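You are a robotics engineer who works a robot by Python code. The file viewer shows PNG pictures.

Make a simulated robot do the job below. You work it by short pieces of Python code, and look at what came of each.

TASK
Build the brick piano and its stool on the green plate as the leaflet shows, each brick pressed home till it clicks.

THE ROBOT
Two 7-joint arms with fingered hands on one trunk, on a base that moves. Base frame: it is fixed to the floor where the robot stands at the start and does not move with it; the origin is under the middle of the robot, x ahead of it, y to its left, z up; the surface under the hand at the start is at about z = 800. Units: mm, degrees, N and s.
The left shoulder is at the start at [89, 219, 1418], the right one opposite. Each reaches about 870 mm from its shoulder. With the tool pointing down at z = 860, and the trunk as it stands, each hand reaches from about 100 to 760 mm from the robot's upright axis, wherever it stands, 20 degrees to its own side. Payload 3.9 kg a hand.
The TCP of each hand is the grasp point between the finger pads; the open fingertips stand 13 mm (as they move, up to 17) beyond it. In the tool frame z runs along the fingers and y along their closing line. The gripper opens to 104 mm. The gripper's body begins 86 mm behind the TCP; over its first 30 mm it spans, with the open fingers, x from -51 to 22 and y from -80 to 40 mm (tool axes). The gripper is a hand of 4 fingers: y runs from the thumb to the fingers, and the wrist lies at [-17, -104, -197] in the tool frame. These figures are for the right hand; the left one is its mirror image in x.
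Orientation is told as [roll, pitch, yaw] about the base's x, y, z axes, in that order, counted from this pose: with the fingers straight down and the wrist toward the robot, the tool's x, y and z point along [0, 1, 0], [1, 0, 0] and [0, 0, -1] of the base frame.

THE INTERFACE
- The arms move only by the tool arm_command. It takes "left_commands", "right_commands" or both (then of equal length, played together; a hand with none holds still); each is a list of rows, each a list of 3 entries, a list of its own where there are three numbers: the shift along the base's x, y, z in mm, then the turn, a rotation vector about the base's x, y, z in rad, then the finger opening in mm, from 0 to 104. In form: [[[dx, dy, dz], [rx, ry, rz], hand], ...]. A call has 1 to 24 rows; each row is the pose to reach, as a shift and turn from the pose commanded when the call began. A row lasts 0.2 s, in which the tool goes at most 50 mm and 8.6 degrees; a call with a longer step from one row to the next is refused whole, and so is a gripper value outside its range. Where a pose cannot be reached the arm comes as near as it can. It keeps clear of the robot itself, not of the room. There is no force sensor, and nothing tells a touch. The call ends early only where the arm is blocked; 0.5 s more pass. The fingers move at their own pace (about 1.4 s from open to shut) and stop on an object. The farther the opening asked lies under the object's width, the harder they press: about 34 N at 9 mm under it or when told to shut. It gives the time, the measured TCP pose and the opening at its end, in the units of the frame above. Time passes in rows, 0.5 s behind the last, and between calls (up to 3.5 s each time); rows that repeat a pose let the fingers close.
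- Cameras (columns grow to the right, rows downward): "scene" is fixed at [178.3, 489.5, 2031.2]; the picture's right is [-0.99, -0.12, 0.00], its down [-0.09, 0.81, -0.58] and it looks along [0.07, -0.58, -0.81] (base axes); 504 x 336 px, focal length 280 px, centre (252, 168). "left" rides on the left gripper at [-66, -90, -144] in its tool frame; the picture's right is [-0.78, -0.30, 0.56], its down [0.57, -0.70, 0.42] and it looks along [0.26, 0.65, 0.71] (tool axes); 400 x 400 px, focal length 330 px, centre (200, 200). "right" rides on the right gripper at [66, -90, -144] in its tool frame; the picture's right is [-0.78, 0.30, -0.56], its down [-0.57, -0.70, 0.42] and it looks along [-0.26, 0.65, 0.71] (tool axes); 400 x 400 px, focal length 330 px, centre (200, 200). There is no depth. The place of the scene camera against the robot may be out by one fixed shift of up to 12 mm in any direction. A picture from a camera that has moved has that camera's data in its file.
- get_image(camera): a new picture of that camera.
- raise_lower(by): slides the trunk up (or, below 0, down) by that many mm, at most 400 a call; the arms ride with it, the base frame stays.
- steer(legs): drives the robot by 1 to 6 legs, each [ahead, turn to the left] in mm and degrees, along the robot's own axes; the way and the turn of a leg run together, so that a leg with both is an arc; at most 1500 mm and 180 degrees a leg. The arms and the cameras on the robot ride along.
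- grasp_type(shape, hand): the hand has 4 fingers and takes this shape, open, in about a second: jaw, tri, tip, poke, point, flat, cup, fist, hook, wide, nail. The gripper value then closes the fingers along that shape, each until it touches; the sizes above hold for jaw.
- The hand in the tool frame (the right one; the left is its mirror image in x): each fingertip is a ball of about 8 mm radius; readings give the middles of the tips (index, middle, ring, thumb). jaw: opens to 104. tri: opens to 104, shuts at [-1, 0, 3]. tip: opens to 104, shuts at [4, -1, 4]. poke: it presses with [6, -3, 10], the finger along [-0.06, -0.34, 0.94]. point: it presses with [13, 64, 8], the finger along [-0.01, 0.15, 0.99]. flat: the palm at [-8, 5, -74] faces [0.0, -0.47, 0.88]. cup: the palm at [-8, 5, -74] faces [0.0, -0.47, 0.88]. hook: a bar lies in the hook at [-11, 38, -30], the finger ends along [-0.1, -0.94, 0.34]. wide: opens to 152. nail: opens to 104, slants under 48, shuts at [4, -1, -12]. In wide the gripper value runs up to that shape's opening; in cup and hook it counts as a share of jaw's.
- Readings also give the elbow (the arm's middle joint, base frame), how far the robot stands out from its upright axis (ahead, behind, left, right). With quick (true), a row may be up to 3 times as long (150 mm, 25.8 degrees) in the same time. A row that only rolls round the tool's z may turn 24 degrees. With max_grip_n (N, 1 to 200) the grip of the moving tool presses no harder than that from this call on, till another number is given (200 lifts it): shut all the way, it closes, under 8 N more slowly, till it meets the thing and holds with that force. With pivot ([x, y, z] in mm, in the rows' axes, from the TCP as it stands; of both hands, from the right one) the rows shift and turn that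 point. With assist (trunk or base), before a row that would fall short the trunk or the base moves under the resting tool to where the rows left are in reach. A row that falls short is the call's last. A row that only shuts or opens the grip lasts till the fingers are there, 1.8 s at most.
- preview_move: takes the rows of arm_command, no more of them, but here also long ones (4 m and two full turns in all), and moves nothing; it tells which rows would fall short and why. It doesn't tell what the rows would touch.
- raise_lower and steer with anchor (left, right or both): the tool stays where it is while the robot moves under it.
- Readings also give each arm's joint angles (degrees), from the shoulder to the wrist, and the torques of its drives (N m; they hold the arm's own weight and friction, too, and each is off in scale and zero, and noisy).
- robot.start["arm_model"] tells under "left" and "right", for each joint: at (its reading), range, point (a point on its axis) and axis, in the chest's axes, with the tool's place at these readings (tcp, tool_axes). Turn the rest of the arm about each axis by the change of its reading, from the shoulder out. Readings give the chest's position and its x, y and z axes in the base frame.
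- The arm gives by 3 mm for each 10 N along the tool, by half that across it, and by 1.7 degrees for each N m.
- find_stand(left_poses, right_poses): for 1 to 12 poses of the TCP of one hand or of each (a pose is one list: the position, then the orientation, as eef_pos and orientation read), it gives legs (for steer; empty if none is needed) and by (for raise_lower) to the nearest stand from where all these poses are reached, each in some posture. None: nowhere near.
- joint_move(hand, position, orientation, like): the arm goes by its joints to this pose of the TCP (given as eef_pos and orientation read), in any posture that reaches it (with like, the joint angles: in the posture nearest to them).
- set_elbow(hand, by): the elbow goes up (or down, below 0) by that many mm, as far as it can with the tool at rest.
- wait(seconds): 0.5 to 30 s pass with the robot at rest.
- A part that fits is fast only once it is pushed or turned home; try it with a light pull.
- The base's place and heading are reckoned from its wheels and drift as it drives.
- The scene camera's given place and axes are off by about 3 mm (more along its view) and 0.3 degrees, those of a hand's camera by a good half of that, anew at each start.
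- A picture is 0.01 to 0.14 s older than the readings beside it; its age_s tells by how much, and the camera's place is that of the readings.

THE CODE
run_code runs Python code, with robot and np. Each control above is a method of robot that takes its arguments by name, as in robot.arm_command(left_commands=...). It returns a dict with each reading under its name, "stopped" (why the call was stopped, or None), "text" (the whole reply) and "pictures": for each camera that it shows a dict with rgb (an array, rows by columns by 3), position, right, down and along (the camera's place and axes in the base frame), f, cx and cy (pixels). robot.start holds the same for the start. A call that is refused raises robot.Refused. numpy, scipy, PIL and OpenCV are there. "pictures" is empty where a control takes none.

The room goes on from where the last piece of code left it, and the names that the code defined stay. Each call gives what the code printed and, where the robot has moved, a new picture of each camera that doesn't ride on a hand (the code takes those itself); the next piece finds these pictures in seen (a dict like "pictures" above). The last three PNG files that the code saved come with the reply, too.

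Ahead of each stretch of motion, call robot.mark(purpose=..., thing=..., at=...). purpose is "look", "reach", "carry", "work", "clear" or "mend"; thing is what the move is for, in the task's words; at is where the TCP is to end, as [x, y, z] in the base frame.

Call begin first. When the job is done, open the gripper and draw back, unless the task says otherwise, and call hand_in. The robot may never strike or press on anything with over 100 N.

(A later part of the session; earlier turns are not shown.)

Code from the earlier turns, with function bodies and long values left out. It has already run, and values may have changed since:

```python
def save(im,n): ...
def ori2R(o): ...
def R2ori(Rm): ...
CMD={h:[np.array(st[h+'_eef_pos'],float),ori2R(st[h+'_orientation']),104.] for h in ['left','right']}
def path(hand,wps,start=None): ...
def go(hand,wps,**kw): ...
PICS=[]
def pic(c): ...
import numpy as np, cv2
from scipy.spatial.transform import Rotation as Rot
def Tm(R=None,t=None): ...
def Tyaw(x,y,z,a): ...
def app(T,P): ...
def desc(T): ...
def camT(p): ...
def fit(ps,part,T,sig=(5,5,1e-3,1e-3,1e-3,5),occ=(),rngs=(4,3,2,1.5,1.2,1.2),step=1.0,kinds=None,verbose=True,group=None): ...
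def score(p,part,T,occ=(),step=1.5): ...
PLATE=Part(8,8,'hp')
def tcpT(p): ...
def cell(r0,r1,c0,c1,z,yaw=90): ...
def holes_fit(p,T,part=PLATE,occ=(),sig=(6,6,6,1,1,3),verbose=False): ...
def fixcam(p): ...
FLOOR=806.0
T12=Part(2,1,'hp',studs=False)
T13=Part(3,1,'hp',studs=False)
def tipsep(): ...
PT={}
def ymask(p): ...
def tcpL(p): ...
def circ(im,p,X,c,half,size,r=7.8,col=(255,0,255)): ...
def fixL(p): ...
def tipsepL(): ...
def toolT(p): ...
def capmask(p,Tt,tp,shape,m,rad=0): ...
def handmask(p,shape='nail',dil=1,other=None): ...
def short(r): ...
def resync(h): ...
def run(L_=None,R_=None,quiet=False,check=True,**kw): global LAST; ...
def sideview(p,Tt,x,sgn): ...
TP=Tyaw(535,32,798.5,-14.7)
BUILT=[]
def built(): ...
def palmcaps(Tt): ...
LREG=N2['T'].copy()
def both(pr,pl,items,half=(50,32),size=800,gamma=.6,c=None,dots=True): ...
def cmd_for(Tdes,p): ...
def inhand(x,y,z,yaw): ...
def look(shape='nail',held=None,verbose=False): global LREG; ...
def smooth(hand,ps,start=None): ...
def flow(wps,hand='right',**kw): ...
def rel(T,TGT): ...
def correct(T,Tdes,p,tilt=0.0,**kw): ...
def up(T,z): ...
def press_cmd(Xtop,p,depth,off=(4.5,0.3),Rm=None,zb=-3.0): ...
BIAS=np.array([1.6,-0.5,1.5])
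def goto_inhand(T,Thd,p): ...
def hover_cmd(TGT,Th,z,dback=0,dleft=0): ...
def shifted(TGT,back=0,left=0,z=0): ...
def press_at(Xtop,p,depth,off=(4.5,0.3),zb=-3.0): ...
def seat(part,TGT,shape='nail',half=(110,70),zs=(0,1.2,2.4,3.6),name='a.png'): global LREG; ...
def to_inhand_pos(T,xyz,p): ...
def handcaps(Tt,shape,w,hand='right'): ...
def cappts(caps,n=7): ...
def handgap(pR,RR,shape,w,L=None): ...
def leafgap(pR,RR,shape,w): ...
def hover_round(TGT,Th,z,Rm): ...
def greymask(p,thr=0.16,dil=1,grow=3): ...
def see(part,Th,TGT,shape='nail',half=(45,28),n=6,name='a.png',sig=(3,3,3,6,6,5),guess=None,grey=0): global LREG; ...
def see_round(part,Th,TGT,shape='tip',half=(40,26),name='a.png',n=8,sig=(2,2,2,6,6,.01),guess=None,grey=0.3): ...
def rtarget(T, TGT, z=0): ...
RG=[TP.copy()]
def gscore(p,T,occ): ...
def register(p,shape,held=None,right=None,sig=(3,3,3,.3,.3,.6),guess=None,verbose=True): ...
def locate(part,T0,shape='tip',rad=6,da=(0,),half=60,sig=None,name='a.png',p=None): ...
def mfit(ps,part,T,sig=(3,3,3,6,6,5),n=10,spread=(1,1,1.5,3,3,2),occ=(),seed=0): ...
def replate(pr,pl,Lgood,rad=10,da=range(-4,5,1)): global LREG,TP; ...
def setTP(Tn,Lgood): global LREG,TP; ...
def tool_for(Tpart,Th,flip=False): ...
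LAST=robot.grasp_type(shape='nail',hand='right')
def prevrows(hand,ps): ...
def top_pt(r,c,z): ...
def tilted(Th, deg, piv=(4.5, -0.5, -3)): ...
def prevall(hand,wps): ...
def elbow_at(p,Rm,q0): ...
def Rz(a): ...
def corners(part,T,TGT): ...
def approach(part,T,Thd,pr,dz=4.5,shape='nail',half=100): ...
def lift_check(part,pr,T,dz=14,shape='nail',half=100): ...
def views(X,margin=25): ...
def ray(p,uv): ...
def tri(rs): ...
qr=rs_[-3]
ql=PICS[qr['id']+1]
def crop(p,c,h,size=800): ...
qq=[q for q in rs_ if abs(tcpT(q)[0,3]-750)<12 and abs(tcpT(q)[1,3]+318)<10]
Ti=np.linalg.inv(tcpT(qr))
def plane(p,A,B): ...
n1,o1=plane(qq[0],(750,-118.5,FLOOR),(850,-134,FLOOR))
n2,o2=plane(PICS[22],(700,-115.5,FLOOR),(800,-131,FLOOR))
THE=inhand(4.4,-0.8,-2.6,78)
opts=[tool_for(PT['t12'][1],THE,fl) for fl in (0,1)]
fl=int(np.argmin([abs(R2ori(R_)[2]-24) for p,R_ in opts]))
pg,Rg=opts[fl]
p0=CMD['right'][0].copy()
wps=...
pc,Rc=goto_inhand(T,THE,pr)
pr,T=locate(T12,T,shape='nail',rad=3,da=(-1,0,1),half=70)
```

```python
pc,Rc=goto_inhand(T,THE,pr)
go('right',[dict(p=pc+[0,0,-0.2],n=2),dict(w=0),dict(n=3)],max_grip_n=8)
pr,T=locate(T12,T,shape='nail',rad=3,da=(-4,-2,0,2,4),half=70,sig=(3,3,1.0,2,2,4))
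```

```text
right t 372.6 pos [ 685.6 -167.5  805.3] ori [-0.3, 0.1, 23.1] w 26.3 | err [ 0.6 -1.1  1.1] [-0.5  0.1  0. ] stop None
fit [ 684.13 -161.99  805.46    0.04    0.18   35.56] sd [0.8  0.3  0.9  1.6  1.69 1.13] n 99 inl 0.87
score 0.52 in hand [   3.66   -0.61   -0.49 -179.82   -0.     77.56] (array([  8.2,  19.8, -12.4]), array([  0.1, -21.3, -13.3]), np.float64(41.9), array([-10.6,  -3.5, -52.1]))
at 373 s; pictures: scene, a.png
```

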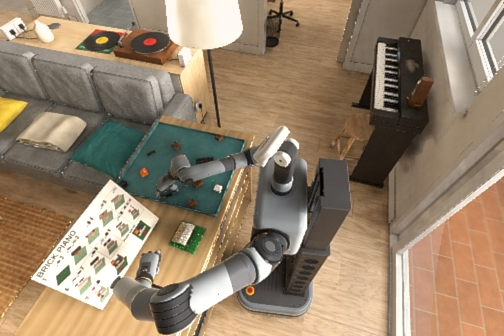

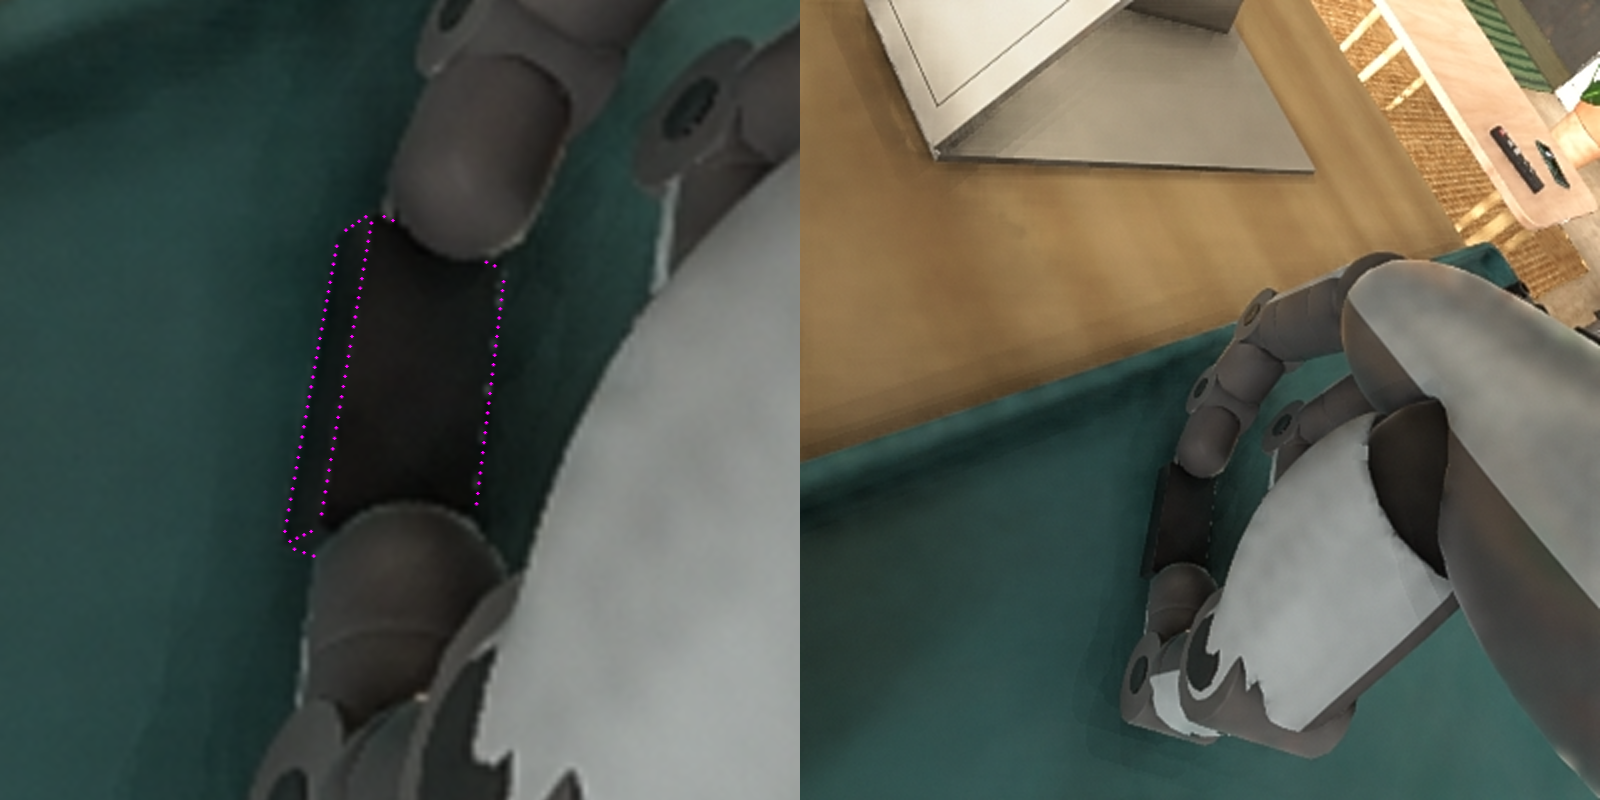

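```python
TGT=TP@cell(3,3,1,2,38.4,90)
Th=np.linalg.inv(tcpT(pr))@T
ph,Rh=hover_cmd(TGT,Th,11); print(ph,R2ori(Rh))
robot.mark(purpose='carry',thing='black 1x2 tile',at=list(ph-[0,0,8]))
pr,T,Th=lift_check(T12,pr,T,dz=12,half=70)
```

```text
[559.24967817  63.62451201 848.91967145] [-0.17687232 -0.03980335 62.95691988]
right t 373.6 pos [ 683.7 -166.3  816.1] ori [-0.3, 0.1, 23.1] w 25.6 | err [-1.3  0.1 -0.1] [-0.5  0.1  0. ] stop None
fit [ 681.88 -163.19  815.23    2.4    -0.49   33.86] sd [1.35 0.32 1.66 2.08 2.33 1.31] n 99 inl 0.83
score 0.62 in hand [   3.75   -0.67    0.97 -177.3     0.65   79.24] (array([  8.8,  18.9, -12.1]), array([  0.1, -21.3, -13.3]), np.float64(41.1), array([-11.3,  -1.9, -57. ]))
at 374 s; pictures: scene, a.png
```

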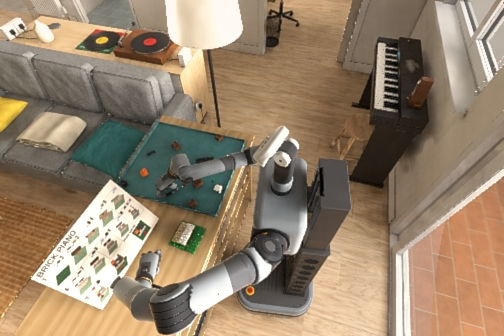

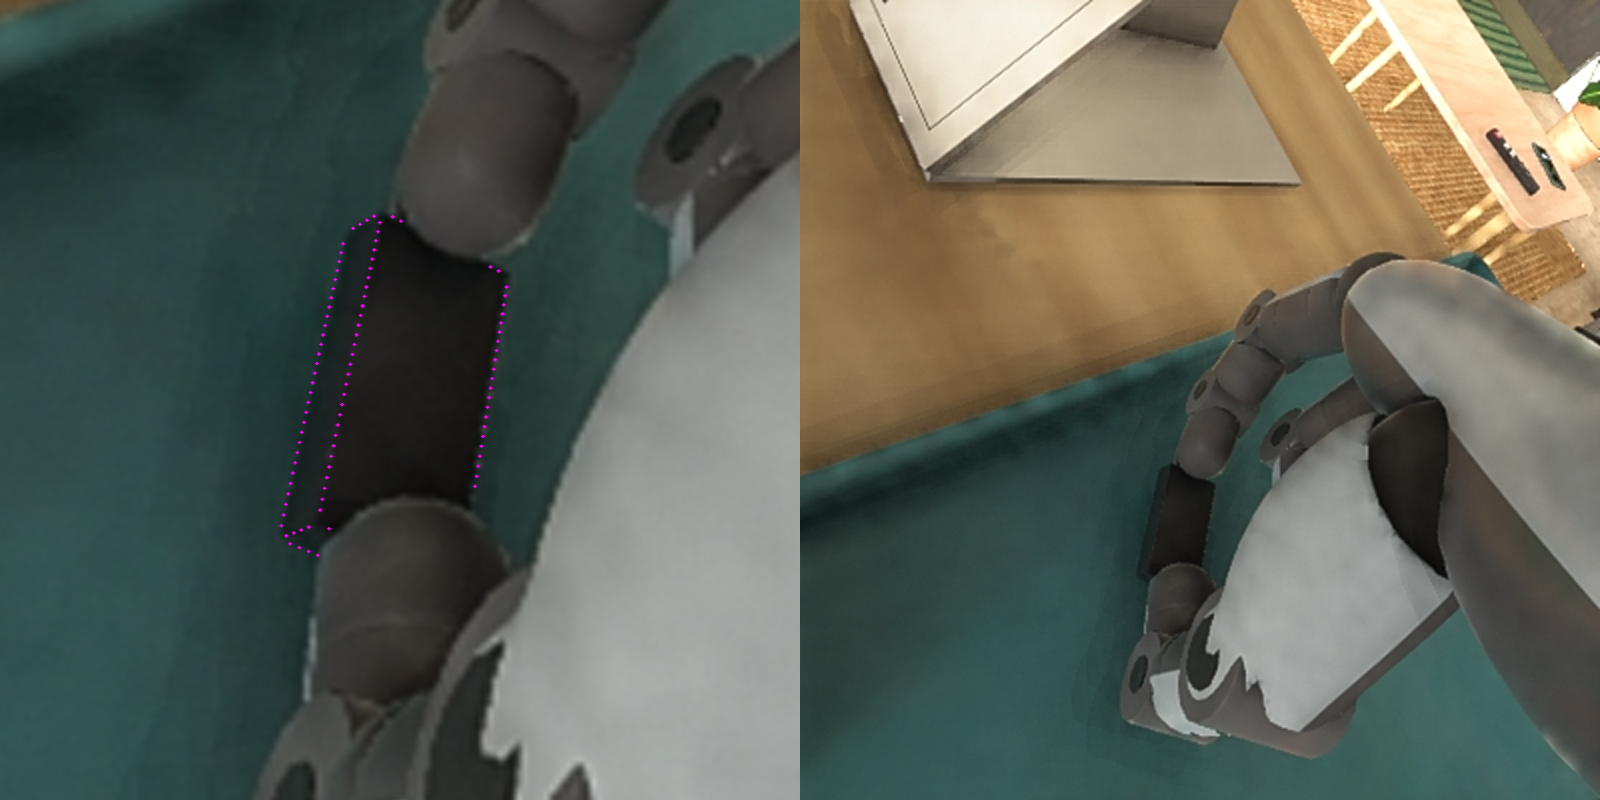

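```python
Th=inhand(3.7,-0.65,-0.3,78)
ph,Rh=hover_cmd(TGT,Th,10); ph=ph-BIAS+np.array([2.7,-0.3,1.5]); p0=CMD['right'][0]
carry=[dict(p=p0+[-12,12,22],v=14),dict(p=[585,-50,856],R=ori2R([0,0,50]),v=26,om=6),dict(p=ph+[0,-8,6],R=Rh,v=24,om=6),dict(p=ph)]
print(min(leafgap(p,R_,'nail',26) for p,R_,w in path('right',carry)),handgap(ph,Rh,'nail',26))
flow(carry)
print(tipsep())
pr,pl,T,Th2=see(T12,Th,TGT,half=(60,42),n=6)
```

```text
43.9 (np.float64(33.0), array([598.,  84., 918.]), array([610., 149., 927.]))
right t 379.0 pos [560.7  62.7 848.1] ori [-0.1, 0.3, 63.6] w 25.6 | err [ 0.3 -1.2  0. ] [-0.3  0.   0.2] stop None
(array([  8.8,  18.9, -12.1]), array([  0.1, -21.3, -13.3]), np.float64(41.1), array([-11.3,  -1.9, -57. ]))
score 1.19 fit [553.63  62.31 850.17   3.65   1.96  71.69] sd [0.34 0.3  0.43 1.41 1.24 0.87] n 200 inl 0.80
in hand [   5.63   -4.02   -3.16 -176.1    -1.76   80.8 ] cmd-act [-0.1  0.6  1.1]
off target: back 0.27 left -2.97 up 13.27 | rot about back -1.8 left 3.7 up -3.8
at 381 s; pictures: scene, a.png
```

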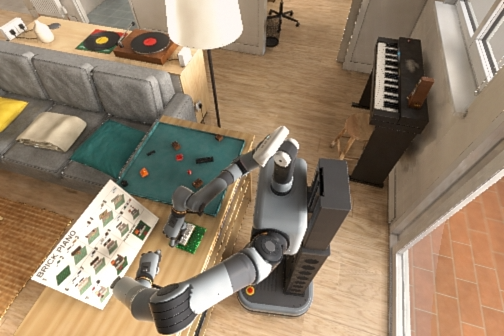

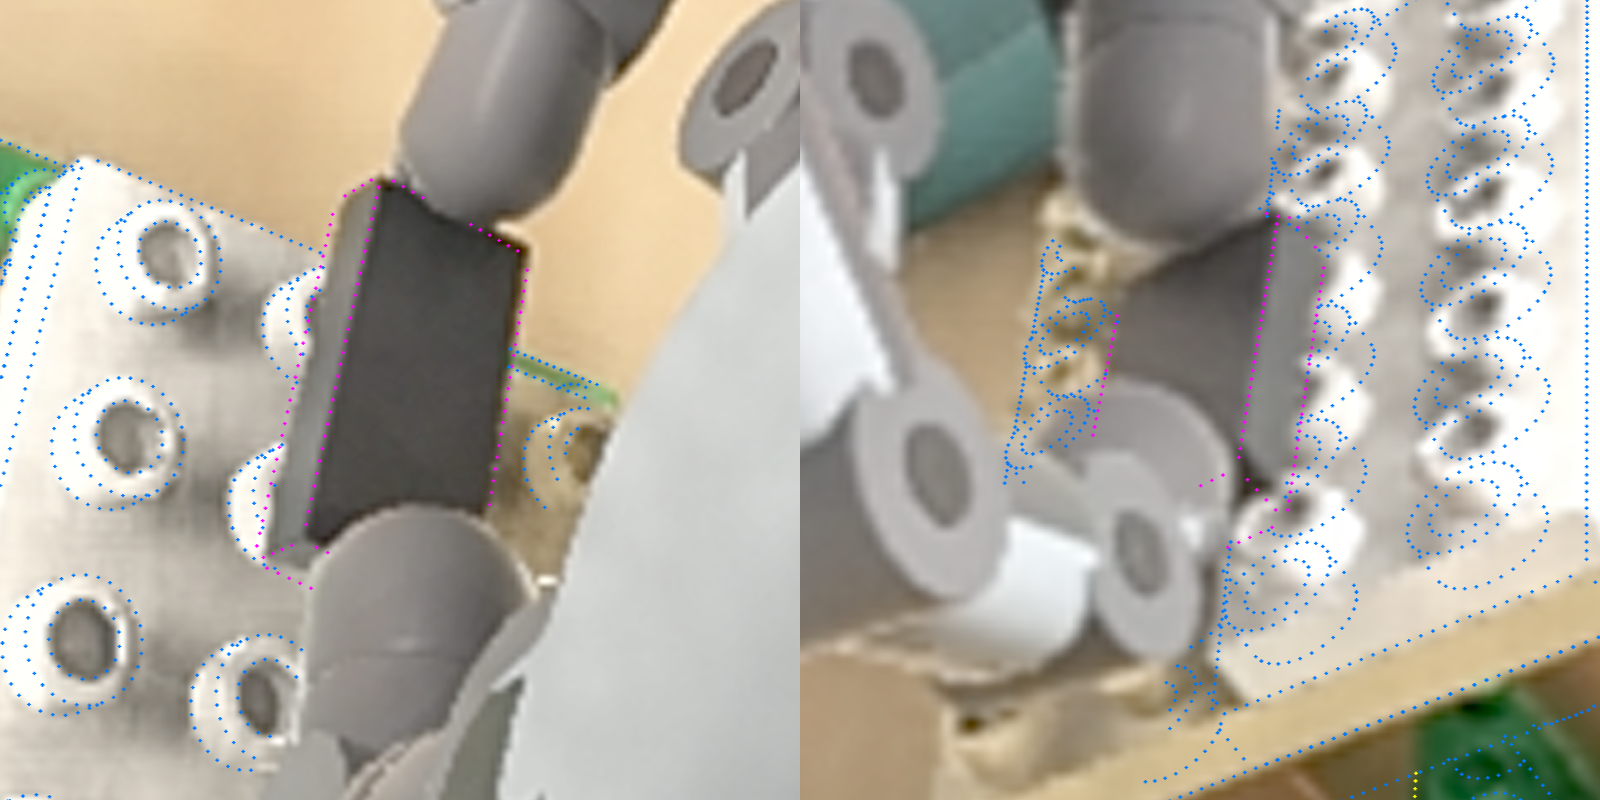

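```python
lp=[q for q in PICS if q['cam']=='left' and 'T' in q]
for q in lp[-8:]: print(q['id'],desc(q['T']),round(q.get('gs',0),2),desc(q['T0'])[:3])
print([desc(x) for x in RG[-3:]],pr['gs'])
save(both(pr,pl,[(T12,T)]+built()+[(PLATE,TP)],half=(150,120)),'a.png')
```

```text
158 [ 515.52  295.17  980.24 -125.12   40.81 -174.48] 1.83 [510.66 295.19 981.39]
160 [ 515.4   295.27  980.27 -125.11   40.82 -174.44] 1.9 [510.76 295.19 981.39]
162 [ 515.07  295.    980.42 -125.1    40.84 -174.42] 1.93 [510.46 295.19 981.49]
178 [ 515.86  295.61  979.48 -124.87   40.84 -174.17] 1.91 [510.86 296.09 980.4 ]
180 [ 515.72  295.58  979.44 -124.86   40.87 -174.14] 1.93 [510.86 296.09 980.4 ]
182 [ 515.6   295.47  979.33 -124.86   40.89 -174.13] 1.95 [510.86 296.09 980.4 ]
184 [ 515.44  294.93  979.51 -124.87   40.92 -174.13] 1.95 [510.16 296.99 981.1 ]
194 [ 512.33  293.28  984.73 -125.29   41.33 -174.39] 1.05 [510.76 297.29 980.3 ]
[array([538.02,  36.85, 796.33,   0.41,   0.02, -13.74]), array([538.97,  37.71, 798.69,   0.19,  -0.1 , -13.73]), array([537.45,  36.28, 798.45,  -0.02,   0.32, -13.65])] 1.9320330785571453
at 381 s; pictures: a.png
```

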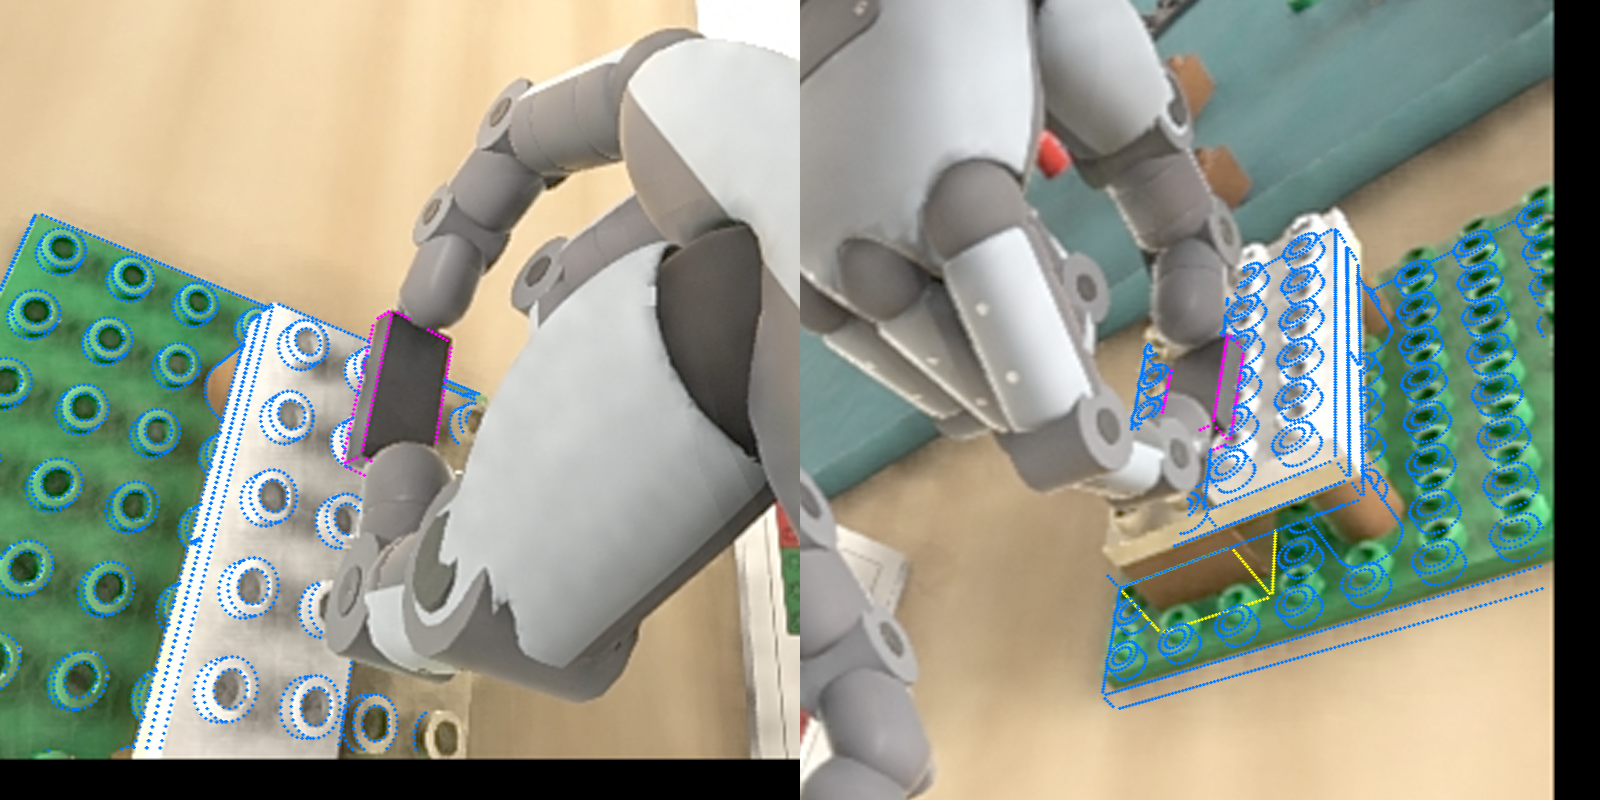

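```python
LNOM=PICS[184]['T'].copy()
def register(p,shape,held=None,right=None,sig=(3,3,3,.3,.3,.6),guess=None,verbose=True):
    p.pop('T',None); (fixcam if p['cam']=='right' else fixL)(p); p['T0']=p['T'].copy()
    if p['cam']=='right': handmask(p,shape,2)
    else:
        p['T']=(LNOM if LNOM is not None else p['T']).copy()
        handmask(p,'nail',3,other=(tcpT(right),right['tips'],shape) if right is not None else None)
        if right is not None: p['caps']=palmcaps(tcpT(right))
    occ=[held] if held else []
    def one(T,holes):
        if holes: T=holes_fit(p,T,occ=occ+[(a,T@b) for a,b in BUILT],sig=(3,3,3,.3,.3,.6))
        T=fit([p],None,T,sig=sig,occ=occ,rngs=(2,1.5,1.2,1.2),step=1.5,group=[(PLATE,np.eye(4))]+BUILT,verbose=False)
        return gscore(p,T,occ),T
    if p['cam']=='right':
        c=[one(RG[-1],False),one(RG[-1],True),one(TP if guess is None else guess,True)]
        b=max(c,key=lambda x:x[0])[1]; ax=camT(p)[:3,2]
        if max(x[0] for x in c)<1.75: c+=[one(Tm(None,ax*d)@b,False) for d in (-2.5,2.5)]
    else:
        c=[one(TP,False)]
        if c[0][0]<1.8: c+=[one(TP,True)]+([one(p['T']@np.linalg.inv(LREG)@TP,False)] if LREG is not None else [])
        for d in (1.2,2.4,3.6,5):
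            if max(x[0] for x in c)<1.65: c.append(one(Tm(None,[0.3*d,0,-d])@TP,False))
    s,T=max(c,key=lambda x:x[0]); p['gs']=s
    if p['cam']=='right': RG.append(T)
    if verbose or s<1.5: print('reg',p['cam'],[round(x[0],2) for x in c],desc(T))
    p['T']=TP@np.linalg.inv(T)@p['T']; return p
def seat(part,TGT,shape='nail',half=(110,70),zs=(0,1.2,2.4,3.6),name='a.png'):
    global LREG
    pr=pic('right'); pl=pic('left')
    register(pr,shape,held=(part,up(TGT,1.5)),verbose=False)
    register(pl,shape,held=(part,up(TGT,1.5)),right=pr,sig=(2,2,2,.2,.2,.3),verbose=False); LREG=pl['T'].copy()
    bb=None
    for z in zs:
        T=fit([pr,pl],part,up(TGT,z),sig=(.5,.5,3,3,3,.7),rngs=(2,1.5,1.2),occ=built(),verbose=False)
        s=sum(score(p,part,T,built(),1.0) for p in (pr,pl))
        if bb is None or s>bb[0]: bb=(s,T)
    T=bb[1]; print('score %.2f'%bb[0],'reg %.2f %.2f'%(pr['gs'],pl['gs']),'tool',desc(tcpT(pr)),'cmd-act',(CMD['right'][0]-tcpT(pr)[:3,3]).round(1)); rel(T,TGT)
    save(both(pr,pl,[(part,T)]+built()+[(PLATE,TP)],half=half),name); return pr,pl,T
pr,pl,T,Th2=see(T12,Th,TGT,half=(60,42),n=6); print(pr['gs'],pl['gs'])
```

```text
score 1.38 fit [556.23  63.69 846.82   1.63  -0.75  72.98] sd [0.24 0.25 0.29 1.08 1.26 0.75] n 203 inl 0.86
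in hand [   3.99   -1.15    0.28 -178.07    0.87   79.48] cmd-act [0.1 1.  1. ]
off target: back 2.44 left -0.98 up 9.92 | rot about back 0.8 left 1.6 up -2.4
1.931985790135004 1.9083531578137962
at 385 s; pictures: a.png
```

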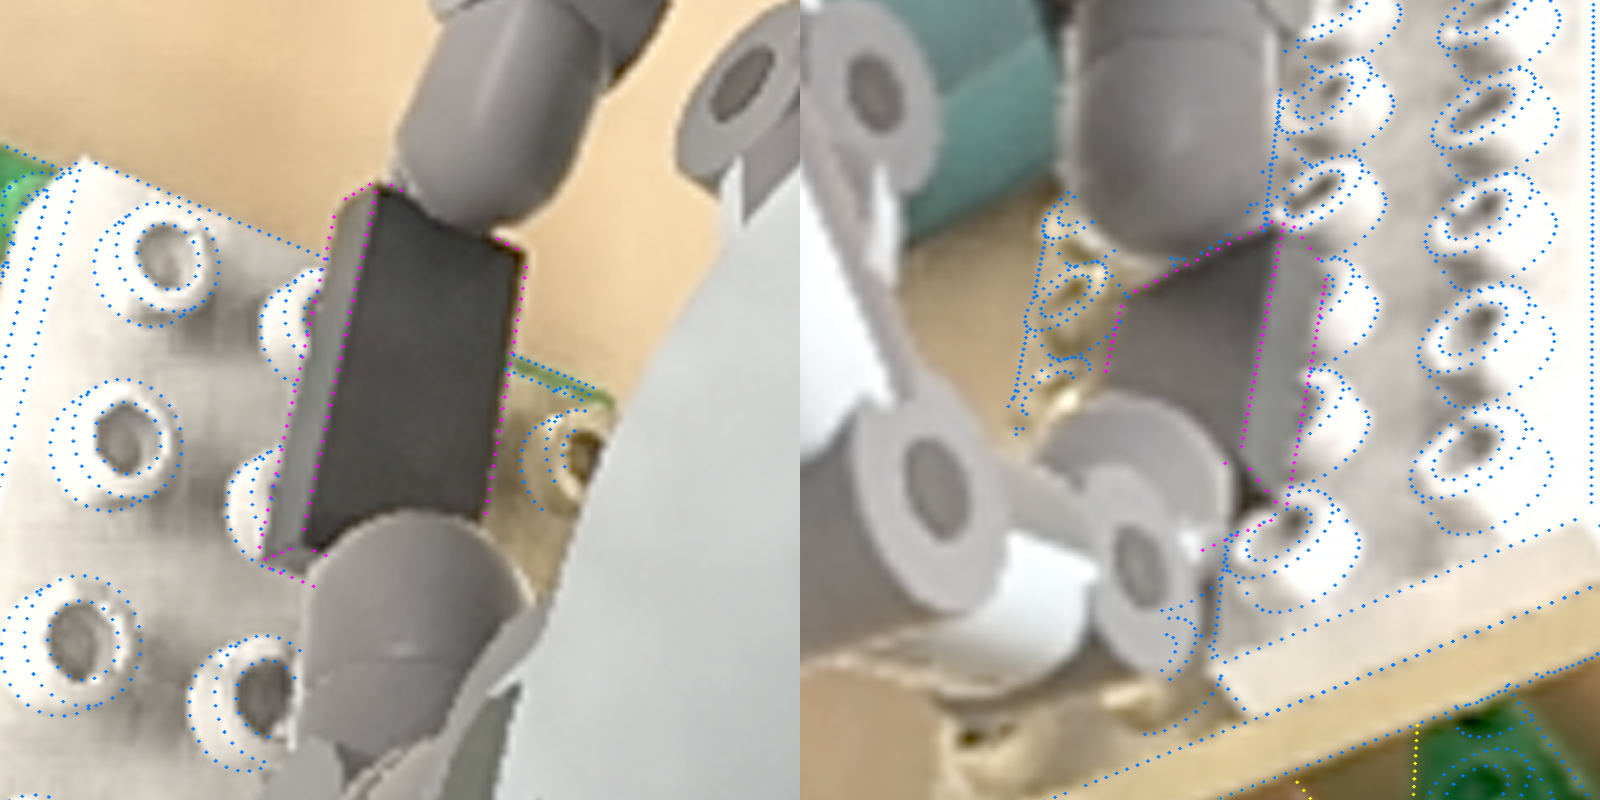

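```python
go('right',[correct(T,up(TGT,5.2),pr,tilt=0.5,v=3)])
pr,pl,T,Th2=see(T12,Th2,TGT,half=(60,42),n=4)
```

```text
right t 388.0 pos [557.4  65.8 841.3] ori [-0.8, 0.3, 65.7] w 25.6 | err [-0.9  0.2 -2.1] [-0.   0.1 -0.1] stop None
score 1.36 fit [553.77  65.74 840.8    0.84   0.08  75.08] sd [0.24 0.24 0.32 1.21 1.35 0.75] n 201 inl 0.77
in hand [   3.93   -1.16    0.23 -178.1     0.37   79.56] cmd-act [0.5 0.5 2.3]
off target: back -0.45 left 0.39 up 3.90 | rot about back -0.1 left 0.8 up -0.3
at 390 s; pictures: scene, a.png
```

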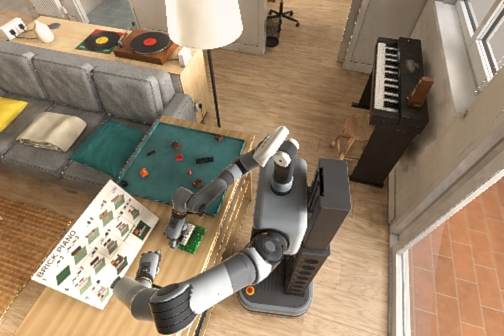

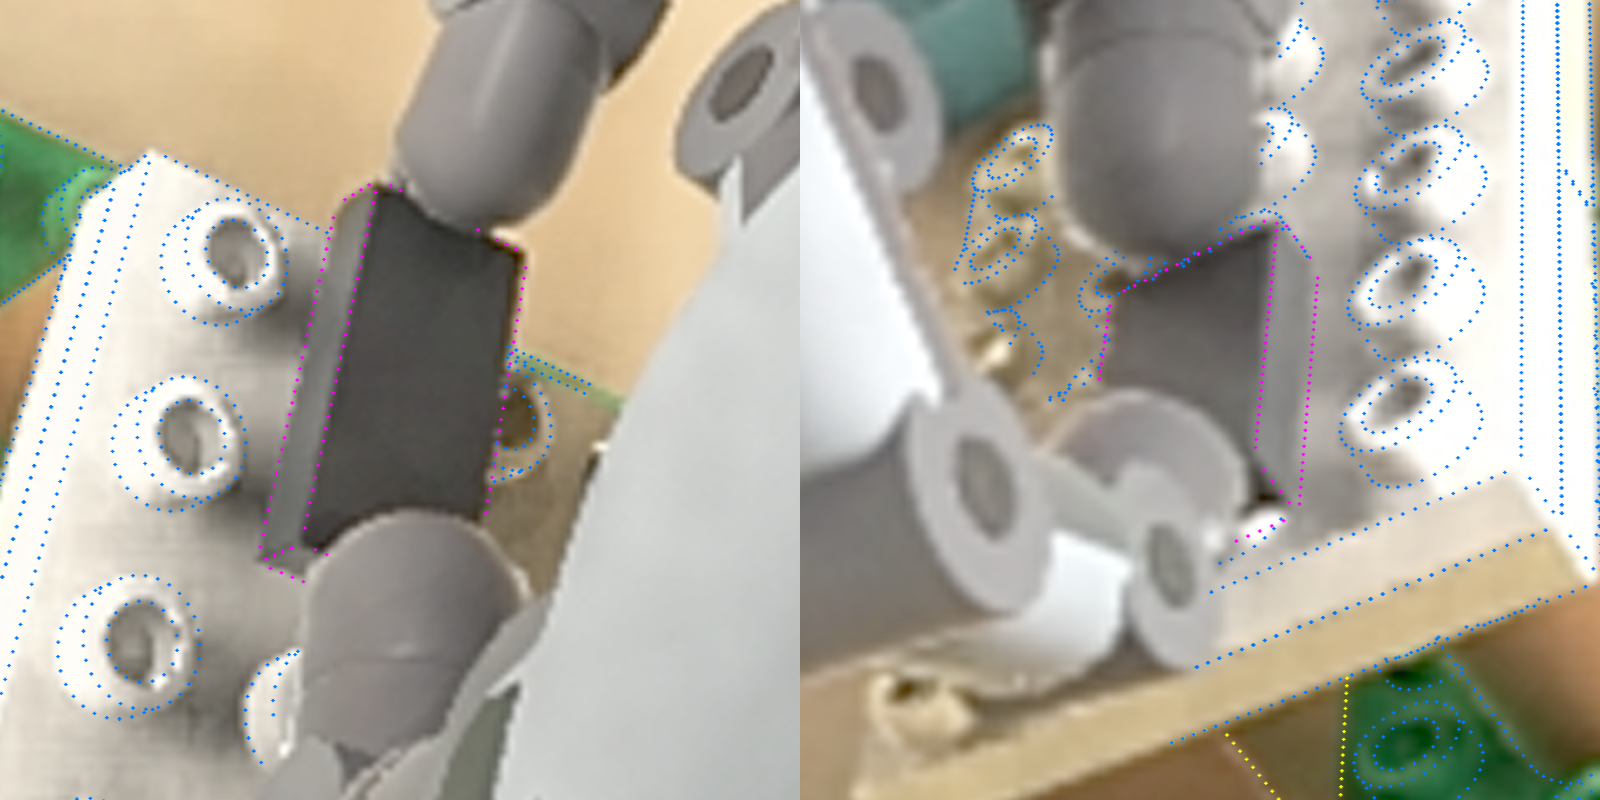

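```python
wp=correct(T,up(TGT,3.6),pr,tilt=0.0)
go('right',[wp,dict(p=wp['p']+[0,0,-2.8])])
pr,pl,T,Th2=see(T12,Th2,TGT,half=(60,42),n=4)
```

```text
right t 392.9 pos [558.7  64.5 840.4] ori [-0.8, 0.4, 66.1] w 25.9 | err [ 0.  -0.6  0.1] [-0.1  0.1 -0. ] stop None
score 1.41 fit [554.48  65.2  839.42  -1.16  -1.04  75.54] sd [0.23 0.23 0.28 1.12 1.31 0.71] n 204 inl 0.85
in hand [  3.83  -1.13   0.47 179.98   1.41  79.62] cmd-act [0.2 0.5 0.4]
off target: back 0.37 left 0.05 up 2.52 | rot about back 1.0 left -1.2 up 0.1
at 395 s; pictures: scene, a.png
```

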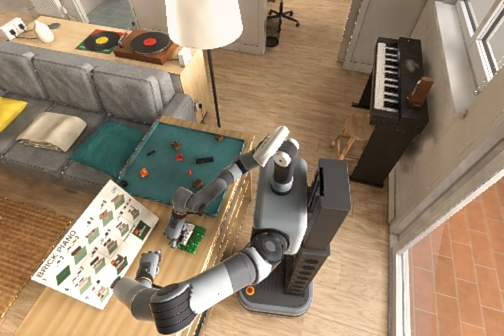

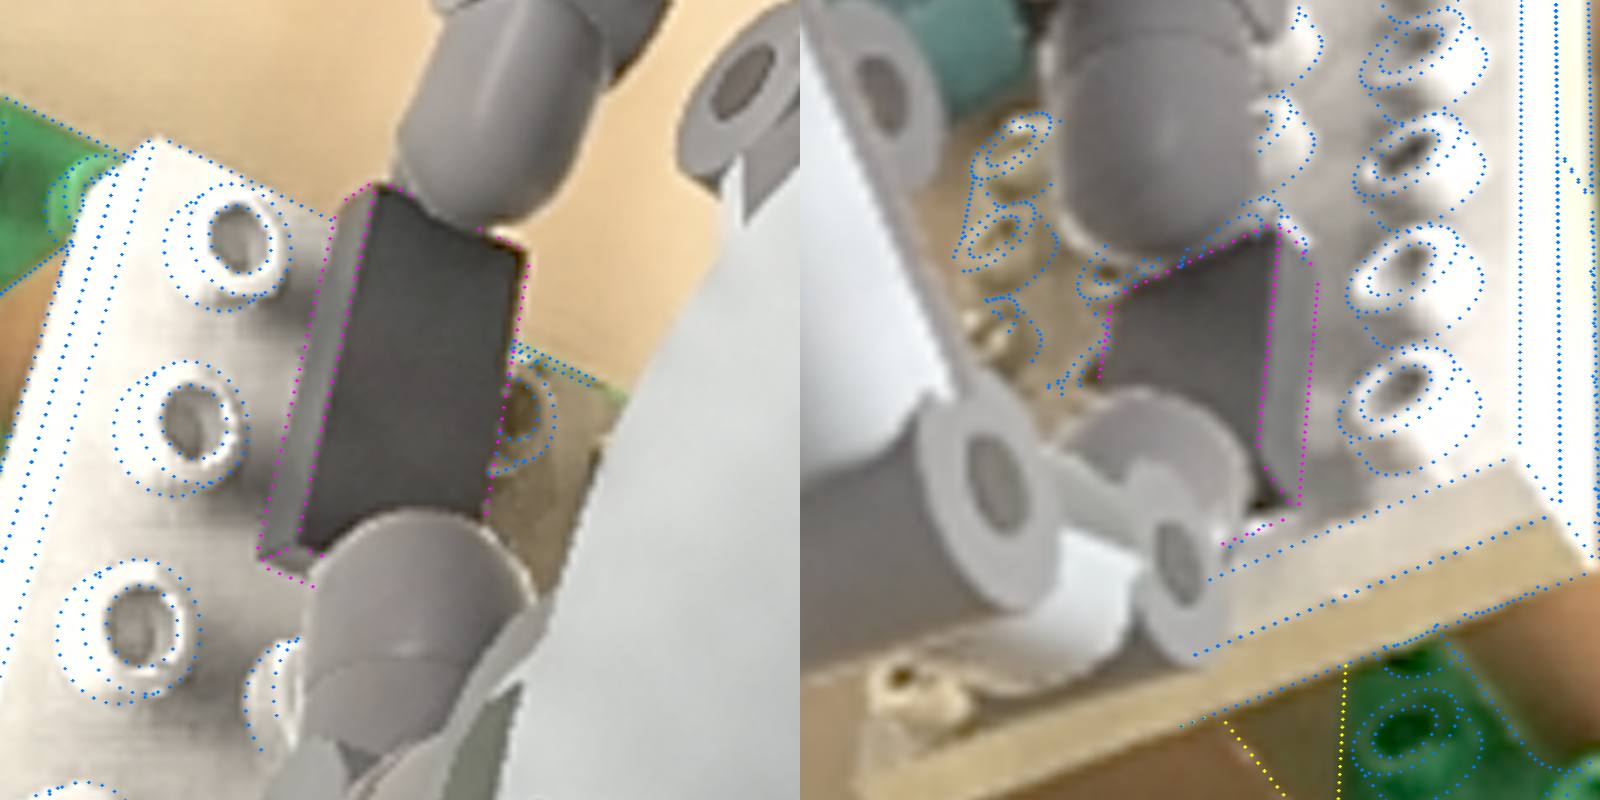

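```python
def release_shut(name,TGT,h,pr,wopen,rise,Rm=None,off=(4.3,-1.0),zb=-3.0,X=None):
    p0=CMD['right'][0].copy(); Xtop=app(TGT,[0,0,h]) if X is None else X
    Rm=CMD['right'][1] if Rm is None else Rm
    Ta=tcpT(pr); b=p0-Ta[:3,3]; Ra=Rm@CMD['right'][1].T@Ta[:3,:3]
    pc=Xtop-Ra@np.array([off[0],off[1],zb])+b*[1,1,0]
    robot.mark(purpose='clear',thing=name,at=list(p0+[0,0,rise]))
    go('right',[dict(w=wopen),dict(p=p0+[0,0,rise],v=max(7,rise/2))])
    robot.mark(purpose='work',thing=name,at=list(pc))
    go('right',[dict(p=[pc[0],pc[1],p0[2]+rise+1],R=Rm,w=0,wnow=True),dict(w=0)],max_grip_n=15)
    return Xtop
def press(part,TGT,Xtop,pr,depth,shape='nail',half=(60,42),off=(4.3,-1.0),zb=-3.0):
    pc=press_at(Xtop,pr,depth,off=off,zb=zb)
    go('right',[dict(w=0),dict(p=[pc[0],pc[1],min(CMD['right'][0][2],pc[2]+depth+5)]),dict(p=pc,v=5)])
    pr,pl,T=seat(part,TGT,shape=shape,half=half); print(tipsep(),corners(part,T,TGT)); return pr,pl,T
Xtop=release_shut('black 1x2 tile',TGT,6.4,pr,34,12,Rm=ori2R([0,0,64]))
pr,pl,T=seat(T12,TGT,half=(60,42),zs=(2.5,))
```

```text
right t 396.8 pos [557.7  65.8 851.4] ori [-0.8, 0.4, 66.0] w 33.9 | err [-1.   0.7 -0.9] [-0.1  0.1 -0.1] stop None
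right t 397.8 pos [558.8  64.8 852.5] ori [0.0, 0.2, 64.1] w 20.1 | err [ 0.2  0.1 -0.8] [-0.2  0.1  0.1] stop None
score 1.47 reg 1.83 1.93 tool [ 558.46   65.2   851.44 -180.      0.37  153.13] cmd-act [ 0.2 -0.5  1.9]
off target: back 0.03 left -0.24 up 3.06 | rot about back 0.3 left -1.3 up -0.1
at 398 s; pictures: scene, a.png
```

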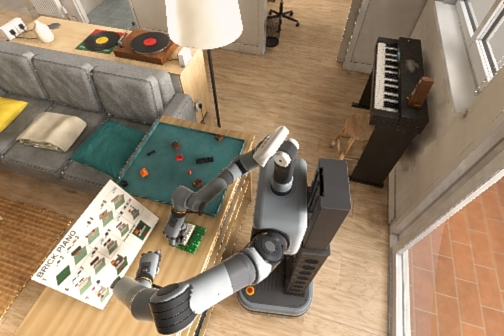

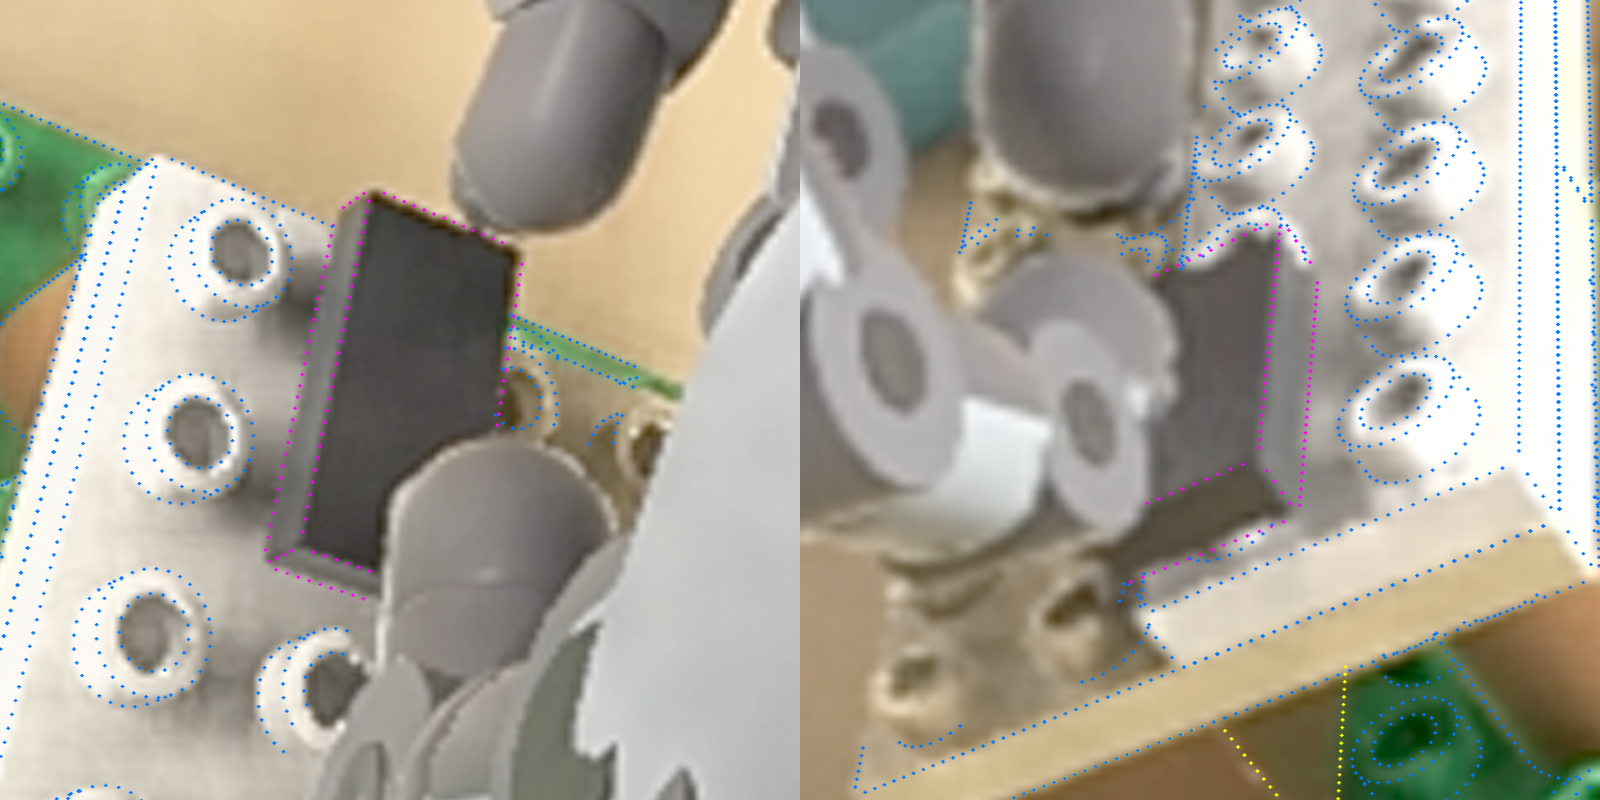

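```python
pr,pl,T=press(T12,TGT,Xtop,pr,10,off=(4.5,-0.3))
```

```text
right t 401.4 pos [558.3  64.  838. ] ori [-0.2, -0.3, 64.1] w 0.2 | err [-0.2  1.   5.8] [ 0.2 -0.3  0.1] stop None
score 1.41 reg 1.92 1.94 tool [557.58  63.77 837.77 179.46   0.43 153.21] cmd-act [ 0.9 -0.8 -5.6]
off target: back 0.19 left -0.11 up 0.23 | rot about back 0.3 left 0.3 up 0.1
(array([  6.8,   0.4, -14.3]), array([ -1.4,  -5.7, -14.5]), np.float64(10.2), array([-11.,  -2., -57.])) [([0.0, 48.0], 0.36), ([16.0, 48.0], 0.27), ([0.0, 16.0], 0.2), ([16.0, 16.0], 0.11)]
at 402 s; pictures: scene, a.png
```

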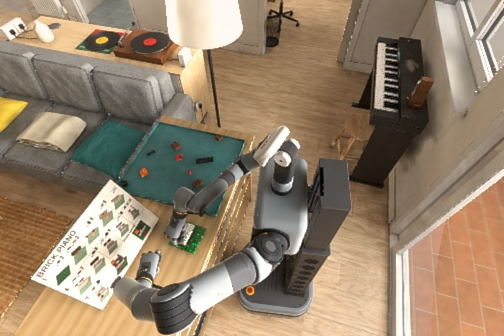

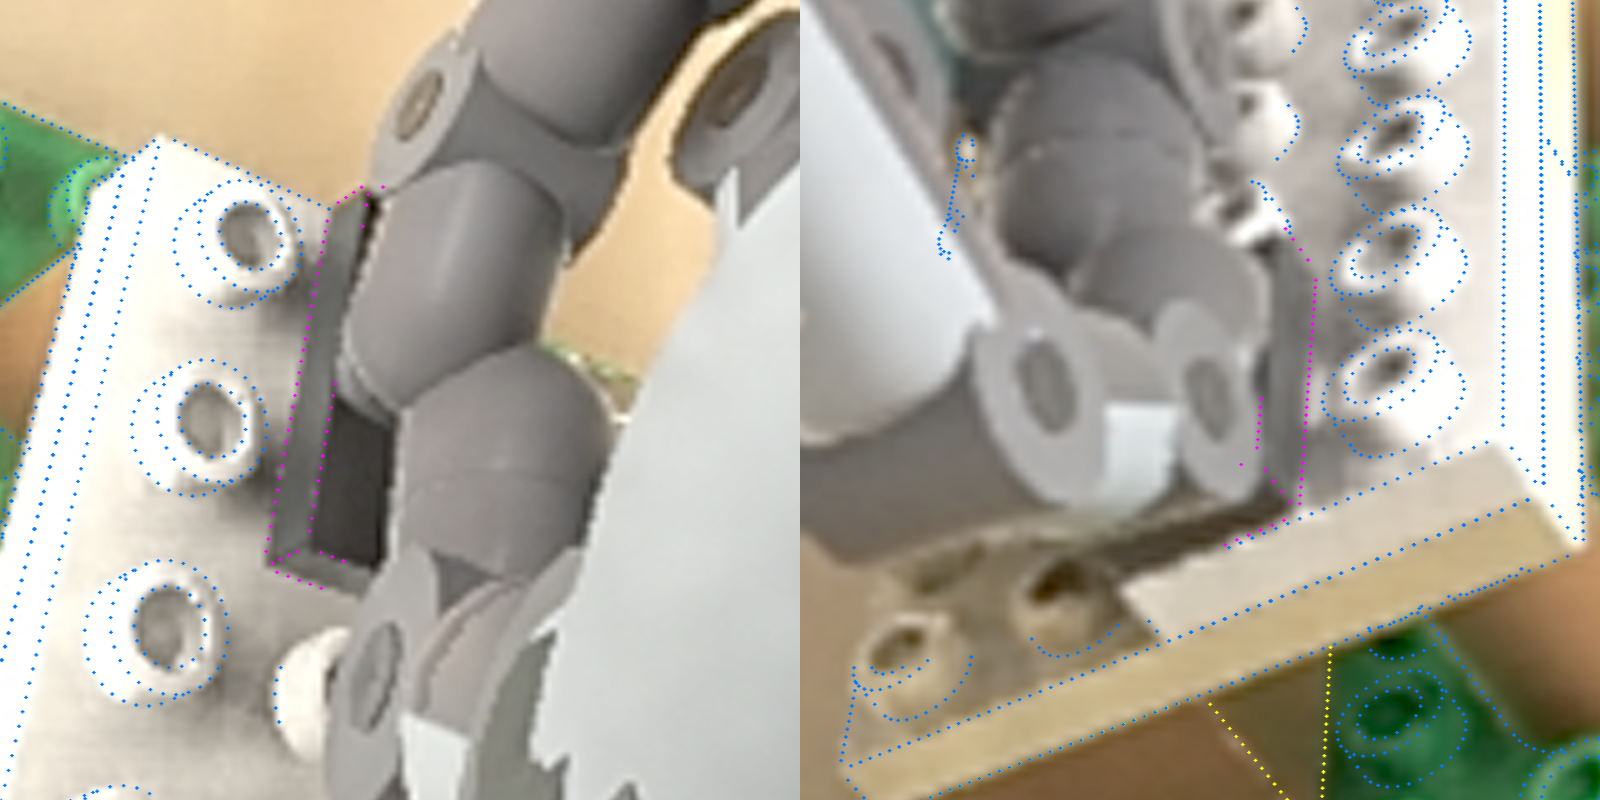

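```python
BUILT.append((T12,cell(3,3,1,2,38.4,90)))
q=PICS[173]; handmask(q,'nail',1); q['mask']=np.zeros((400,400),bool)
print(views(np.array([863,-414,810.]),10)[:4])
p0=CMD['right'][0].copy()
def tilted(Th,deg,piv=(4.5,-0.5,-3),ax=1):
    a=Th[:3,ax]*np.sign(Th[1,ax]); D=Tm(Rot.from_rotvec(np.radians(-deg)*a).as_matrix(),[0,0,0]); P=Tm(None,piv)
    return P@D@np.linalg.inv(P)@Th
Tt=Tyaw(860,-414,FLOOR-0.5,42.1)
for tl in (0,4,6,8,10):
    THS=tilted(inhand(4,-1.4,-2.2,-13),tl)
    pg,Rg=tool_for(Tt,THS,0)
    wps=[dict(p=p0+[0,0,22],v=22),dict(p=p0+[10,-25,42],w=15),dict(p=[700,-220,880],R=ori2R([0,0,0]),w=25),dict(p=pg+[-20,20,55],R=Rg),dict(p=pg+[0,0,28]),dict(p=pg+[5,-3,-2])]
    print(tl,pg.round(1),R2ori(Rg).round(1),prevall('right',wps),min(leafgap(p,R_,'nail',25) for p,R_,w in path('right',wps)))
```

```text
[(257, 124, [184.0, 197.0], [691.0, -401.0, 1000.0]), (507, 22, [355.0, 122.0], [484.0, -117.0, 967.0]), (508, 23, [354.0, 123.0], [482.0, -118.0, 968.0]), (670, 59, [389.0, 100.0], [497.0, 127.0, 962.0])]
0 [ 857.2 -417.2  803.3] [ -0.    0.  -60.9] (20, 'right hand would fall short: row 20 (row 20: the arm is stretched; short by 17.0 mm and 0.0 degrees; the last pose is in reach with the trunk moved by -50.0 mm; with assist the robot looks for a place from which the rows are in reach)') 50.9
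4 [ 857.3 -417.   803. ] [  3.9   0.9 -60.9] (20, 'every row is in reach') 50.9
6 [ 857.4 -416.9  802.8] [  5.8   1.3 -60.8] (20, 'every row is in reach') 50.9
8 [ 857.5 -416.9  802.7] [  7.8   1.8 -60.8] (20, 'every row is in reach') 50.9
10 [ 857.6 -416.8  802.6] [  9.7   2.2 -60.7] (20, 'every row is in reach') 50.9
at 405 s; pictures: scene
```

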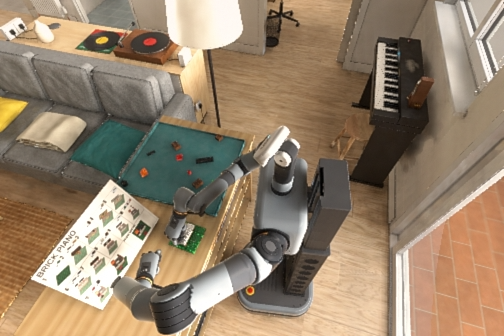

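```python
THS=tilted(inhand(4,-1.4,-2.0,-13),5)
pg,Rg=tool_for(Tt,THS,0)
wps=[dict(p=p0+[0,0,22],v=22),dict(p=p0+[10,-25,42],w=15),dict(p=[700,-220,880],R=ori2R([0,0,0]),w=25),dict(p=pg+[-20,20,55],R=Rg),dict(p=pg+[0,0,27]+BIAS,v=30)]
robot.mark(purpose='reach',thing='black 1x3 tile',at=list(pg))
flow(wps); print(LAST['right_joint angles'])
pr,T=locate(T13,Tt,shape='nail',rad=7,da=range(-6,7,2),half=80)
```

```text
right t 409.7 pos [ 857.5 -417.9  830.7] ori [4.6, 1.1, -60.8] w 25.3 | err [-1.5 -0.4 -0.9] [-0.2  0.2  0.1] stop None
[55.5, 24.4, -18.7, 31.6, 4.3, -66.3, 72.7]
fit [ 859.34 -414.83  805.23    0.     -0.     42.4 ] sd [0.16 0.54 1.05 0.01 0.01 0.59] n 140 inl 0.88
score 0.63 in hand [  0.63  -0.56  26.1  179.84  -4.82 -13.34] (array([  8.9,  18.9, -12. ]), array([  1.3, -21.2, -13.3]), np.float64(40.8), array([-10.6,  -3.2, -46.6]))
at 410 s; pictures: scene, a.png
```

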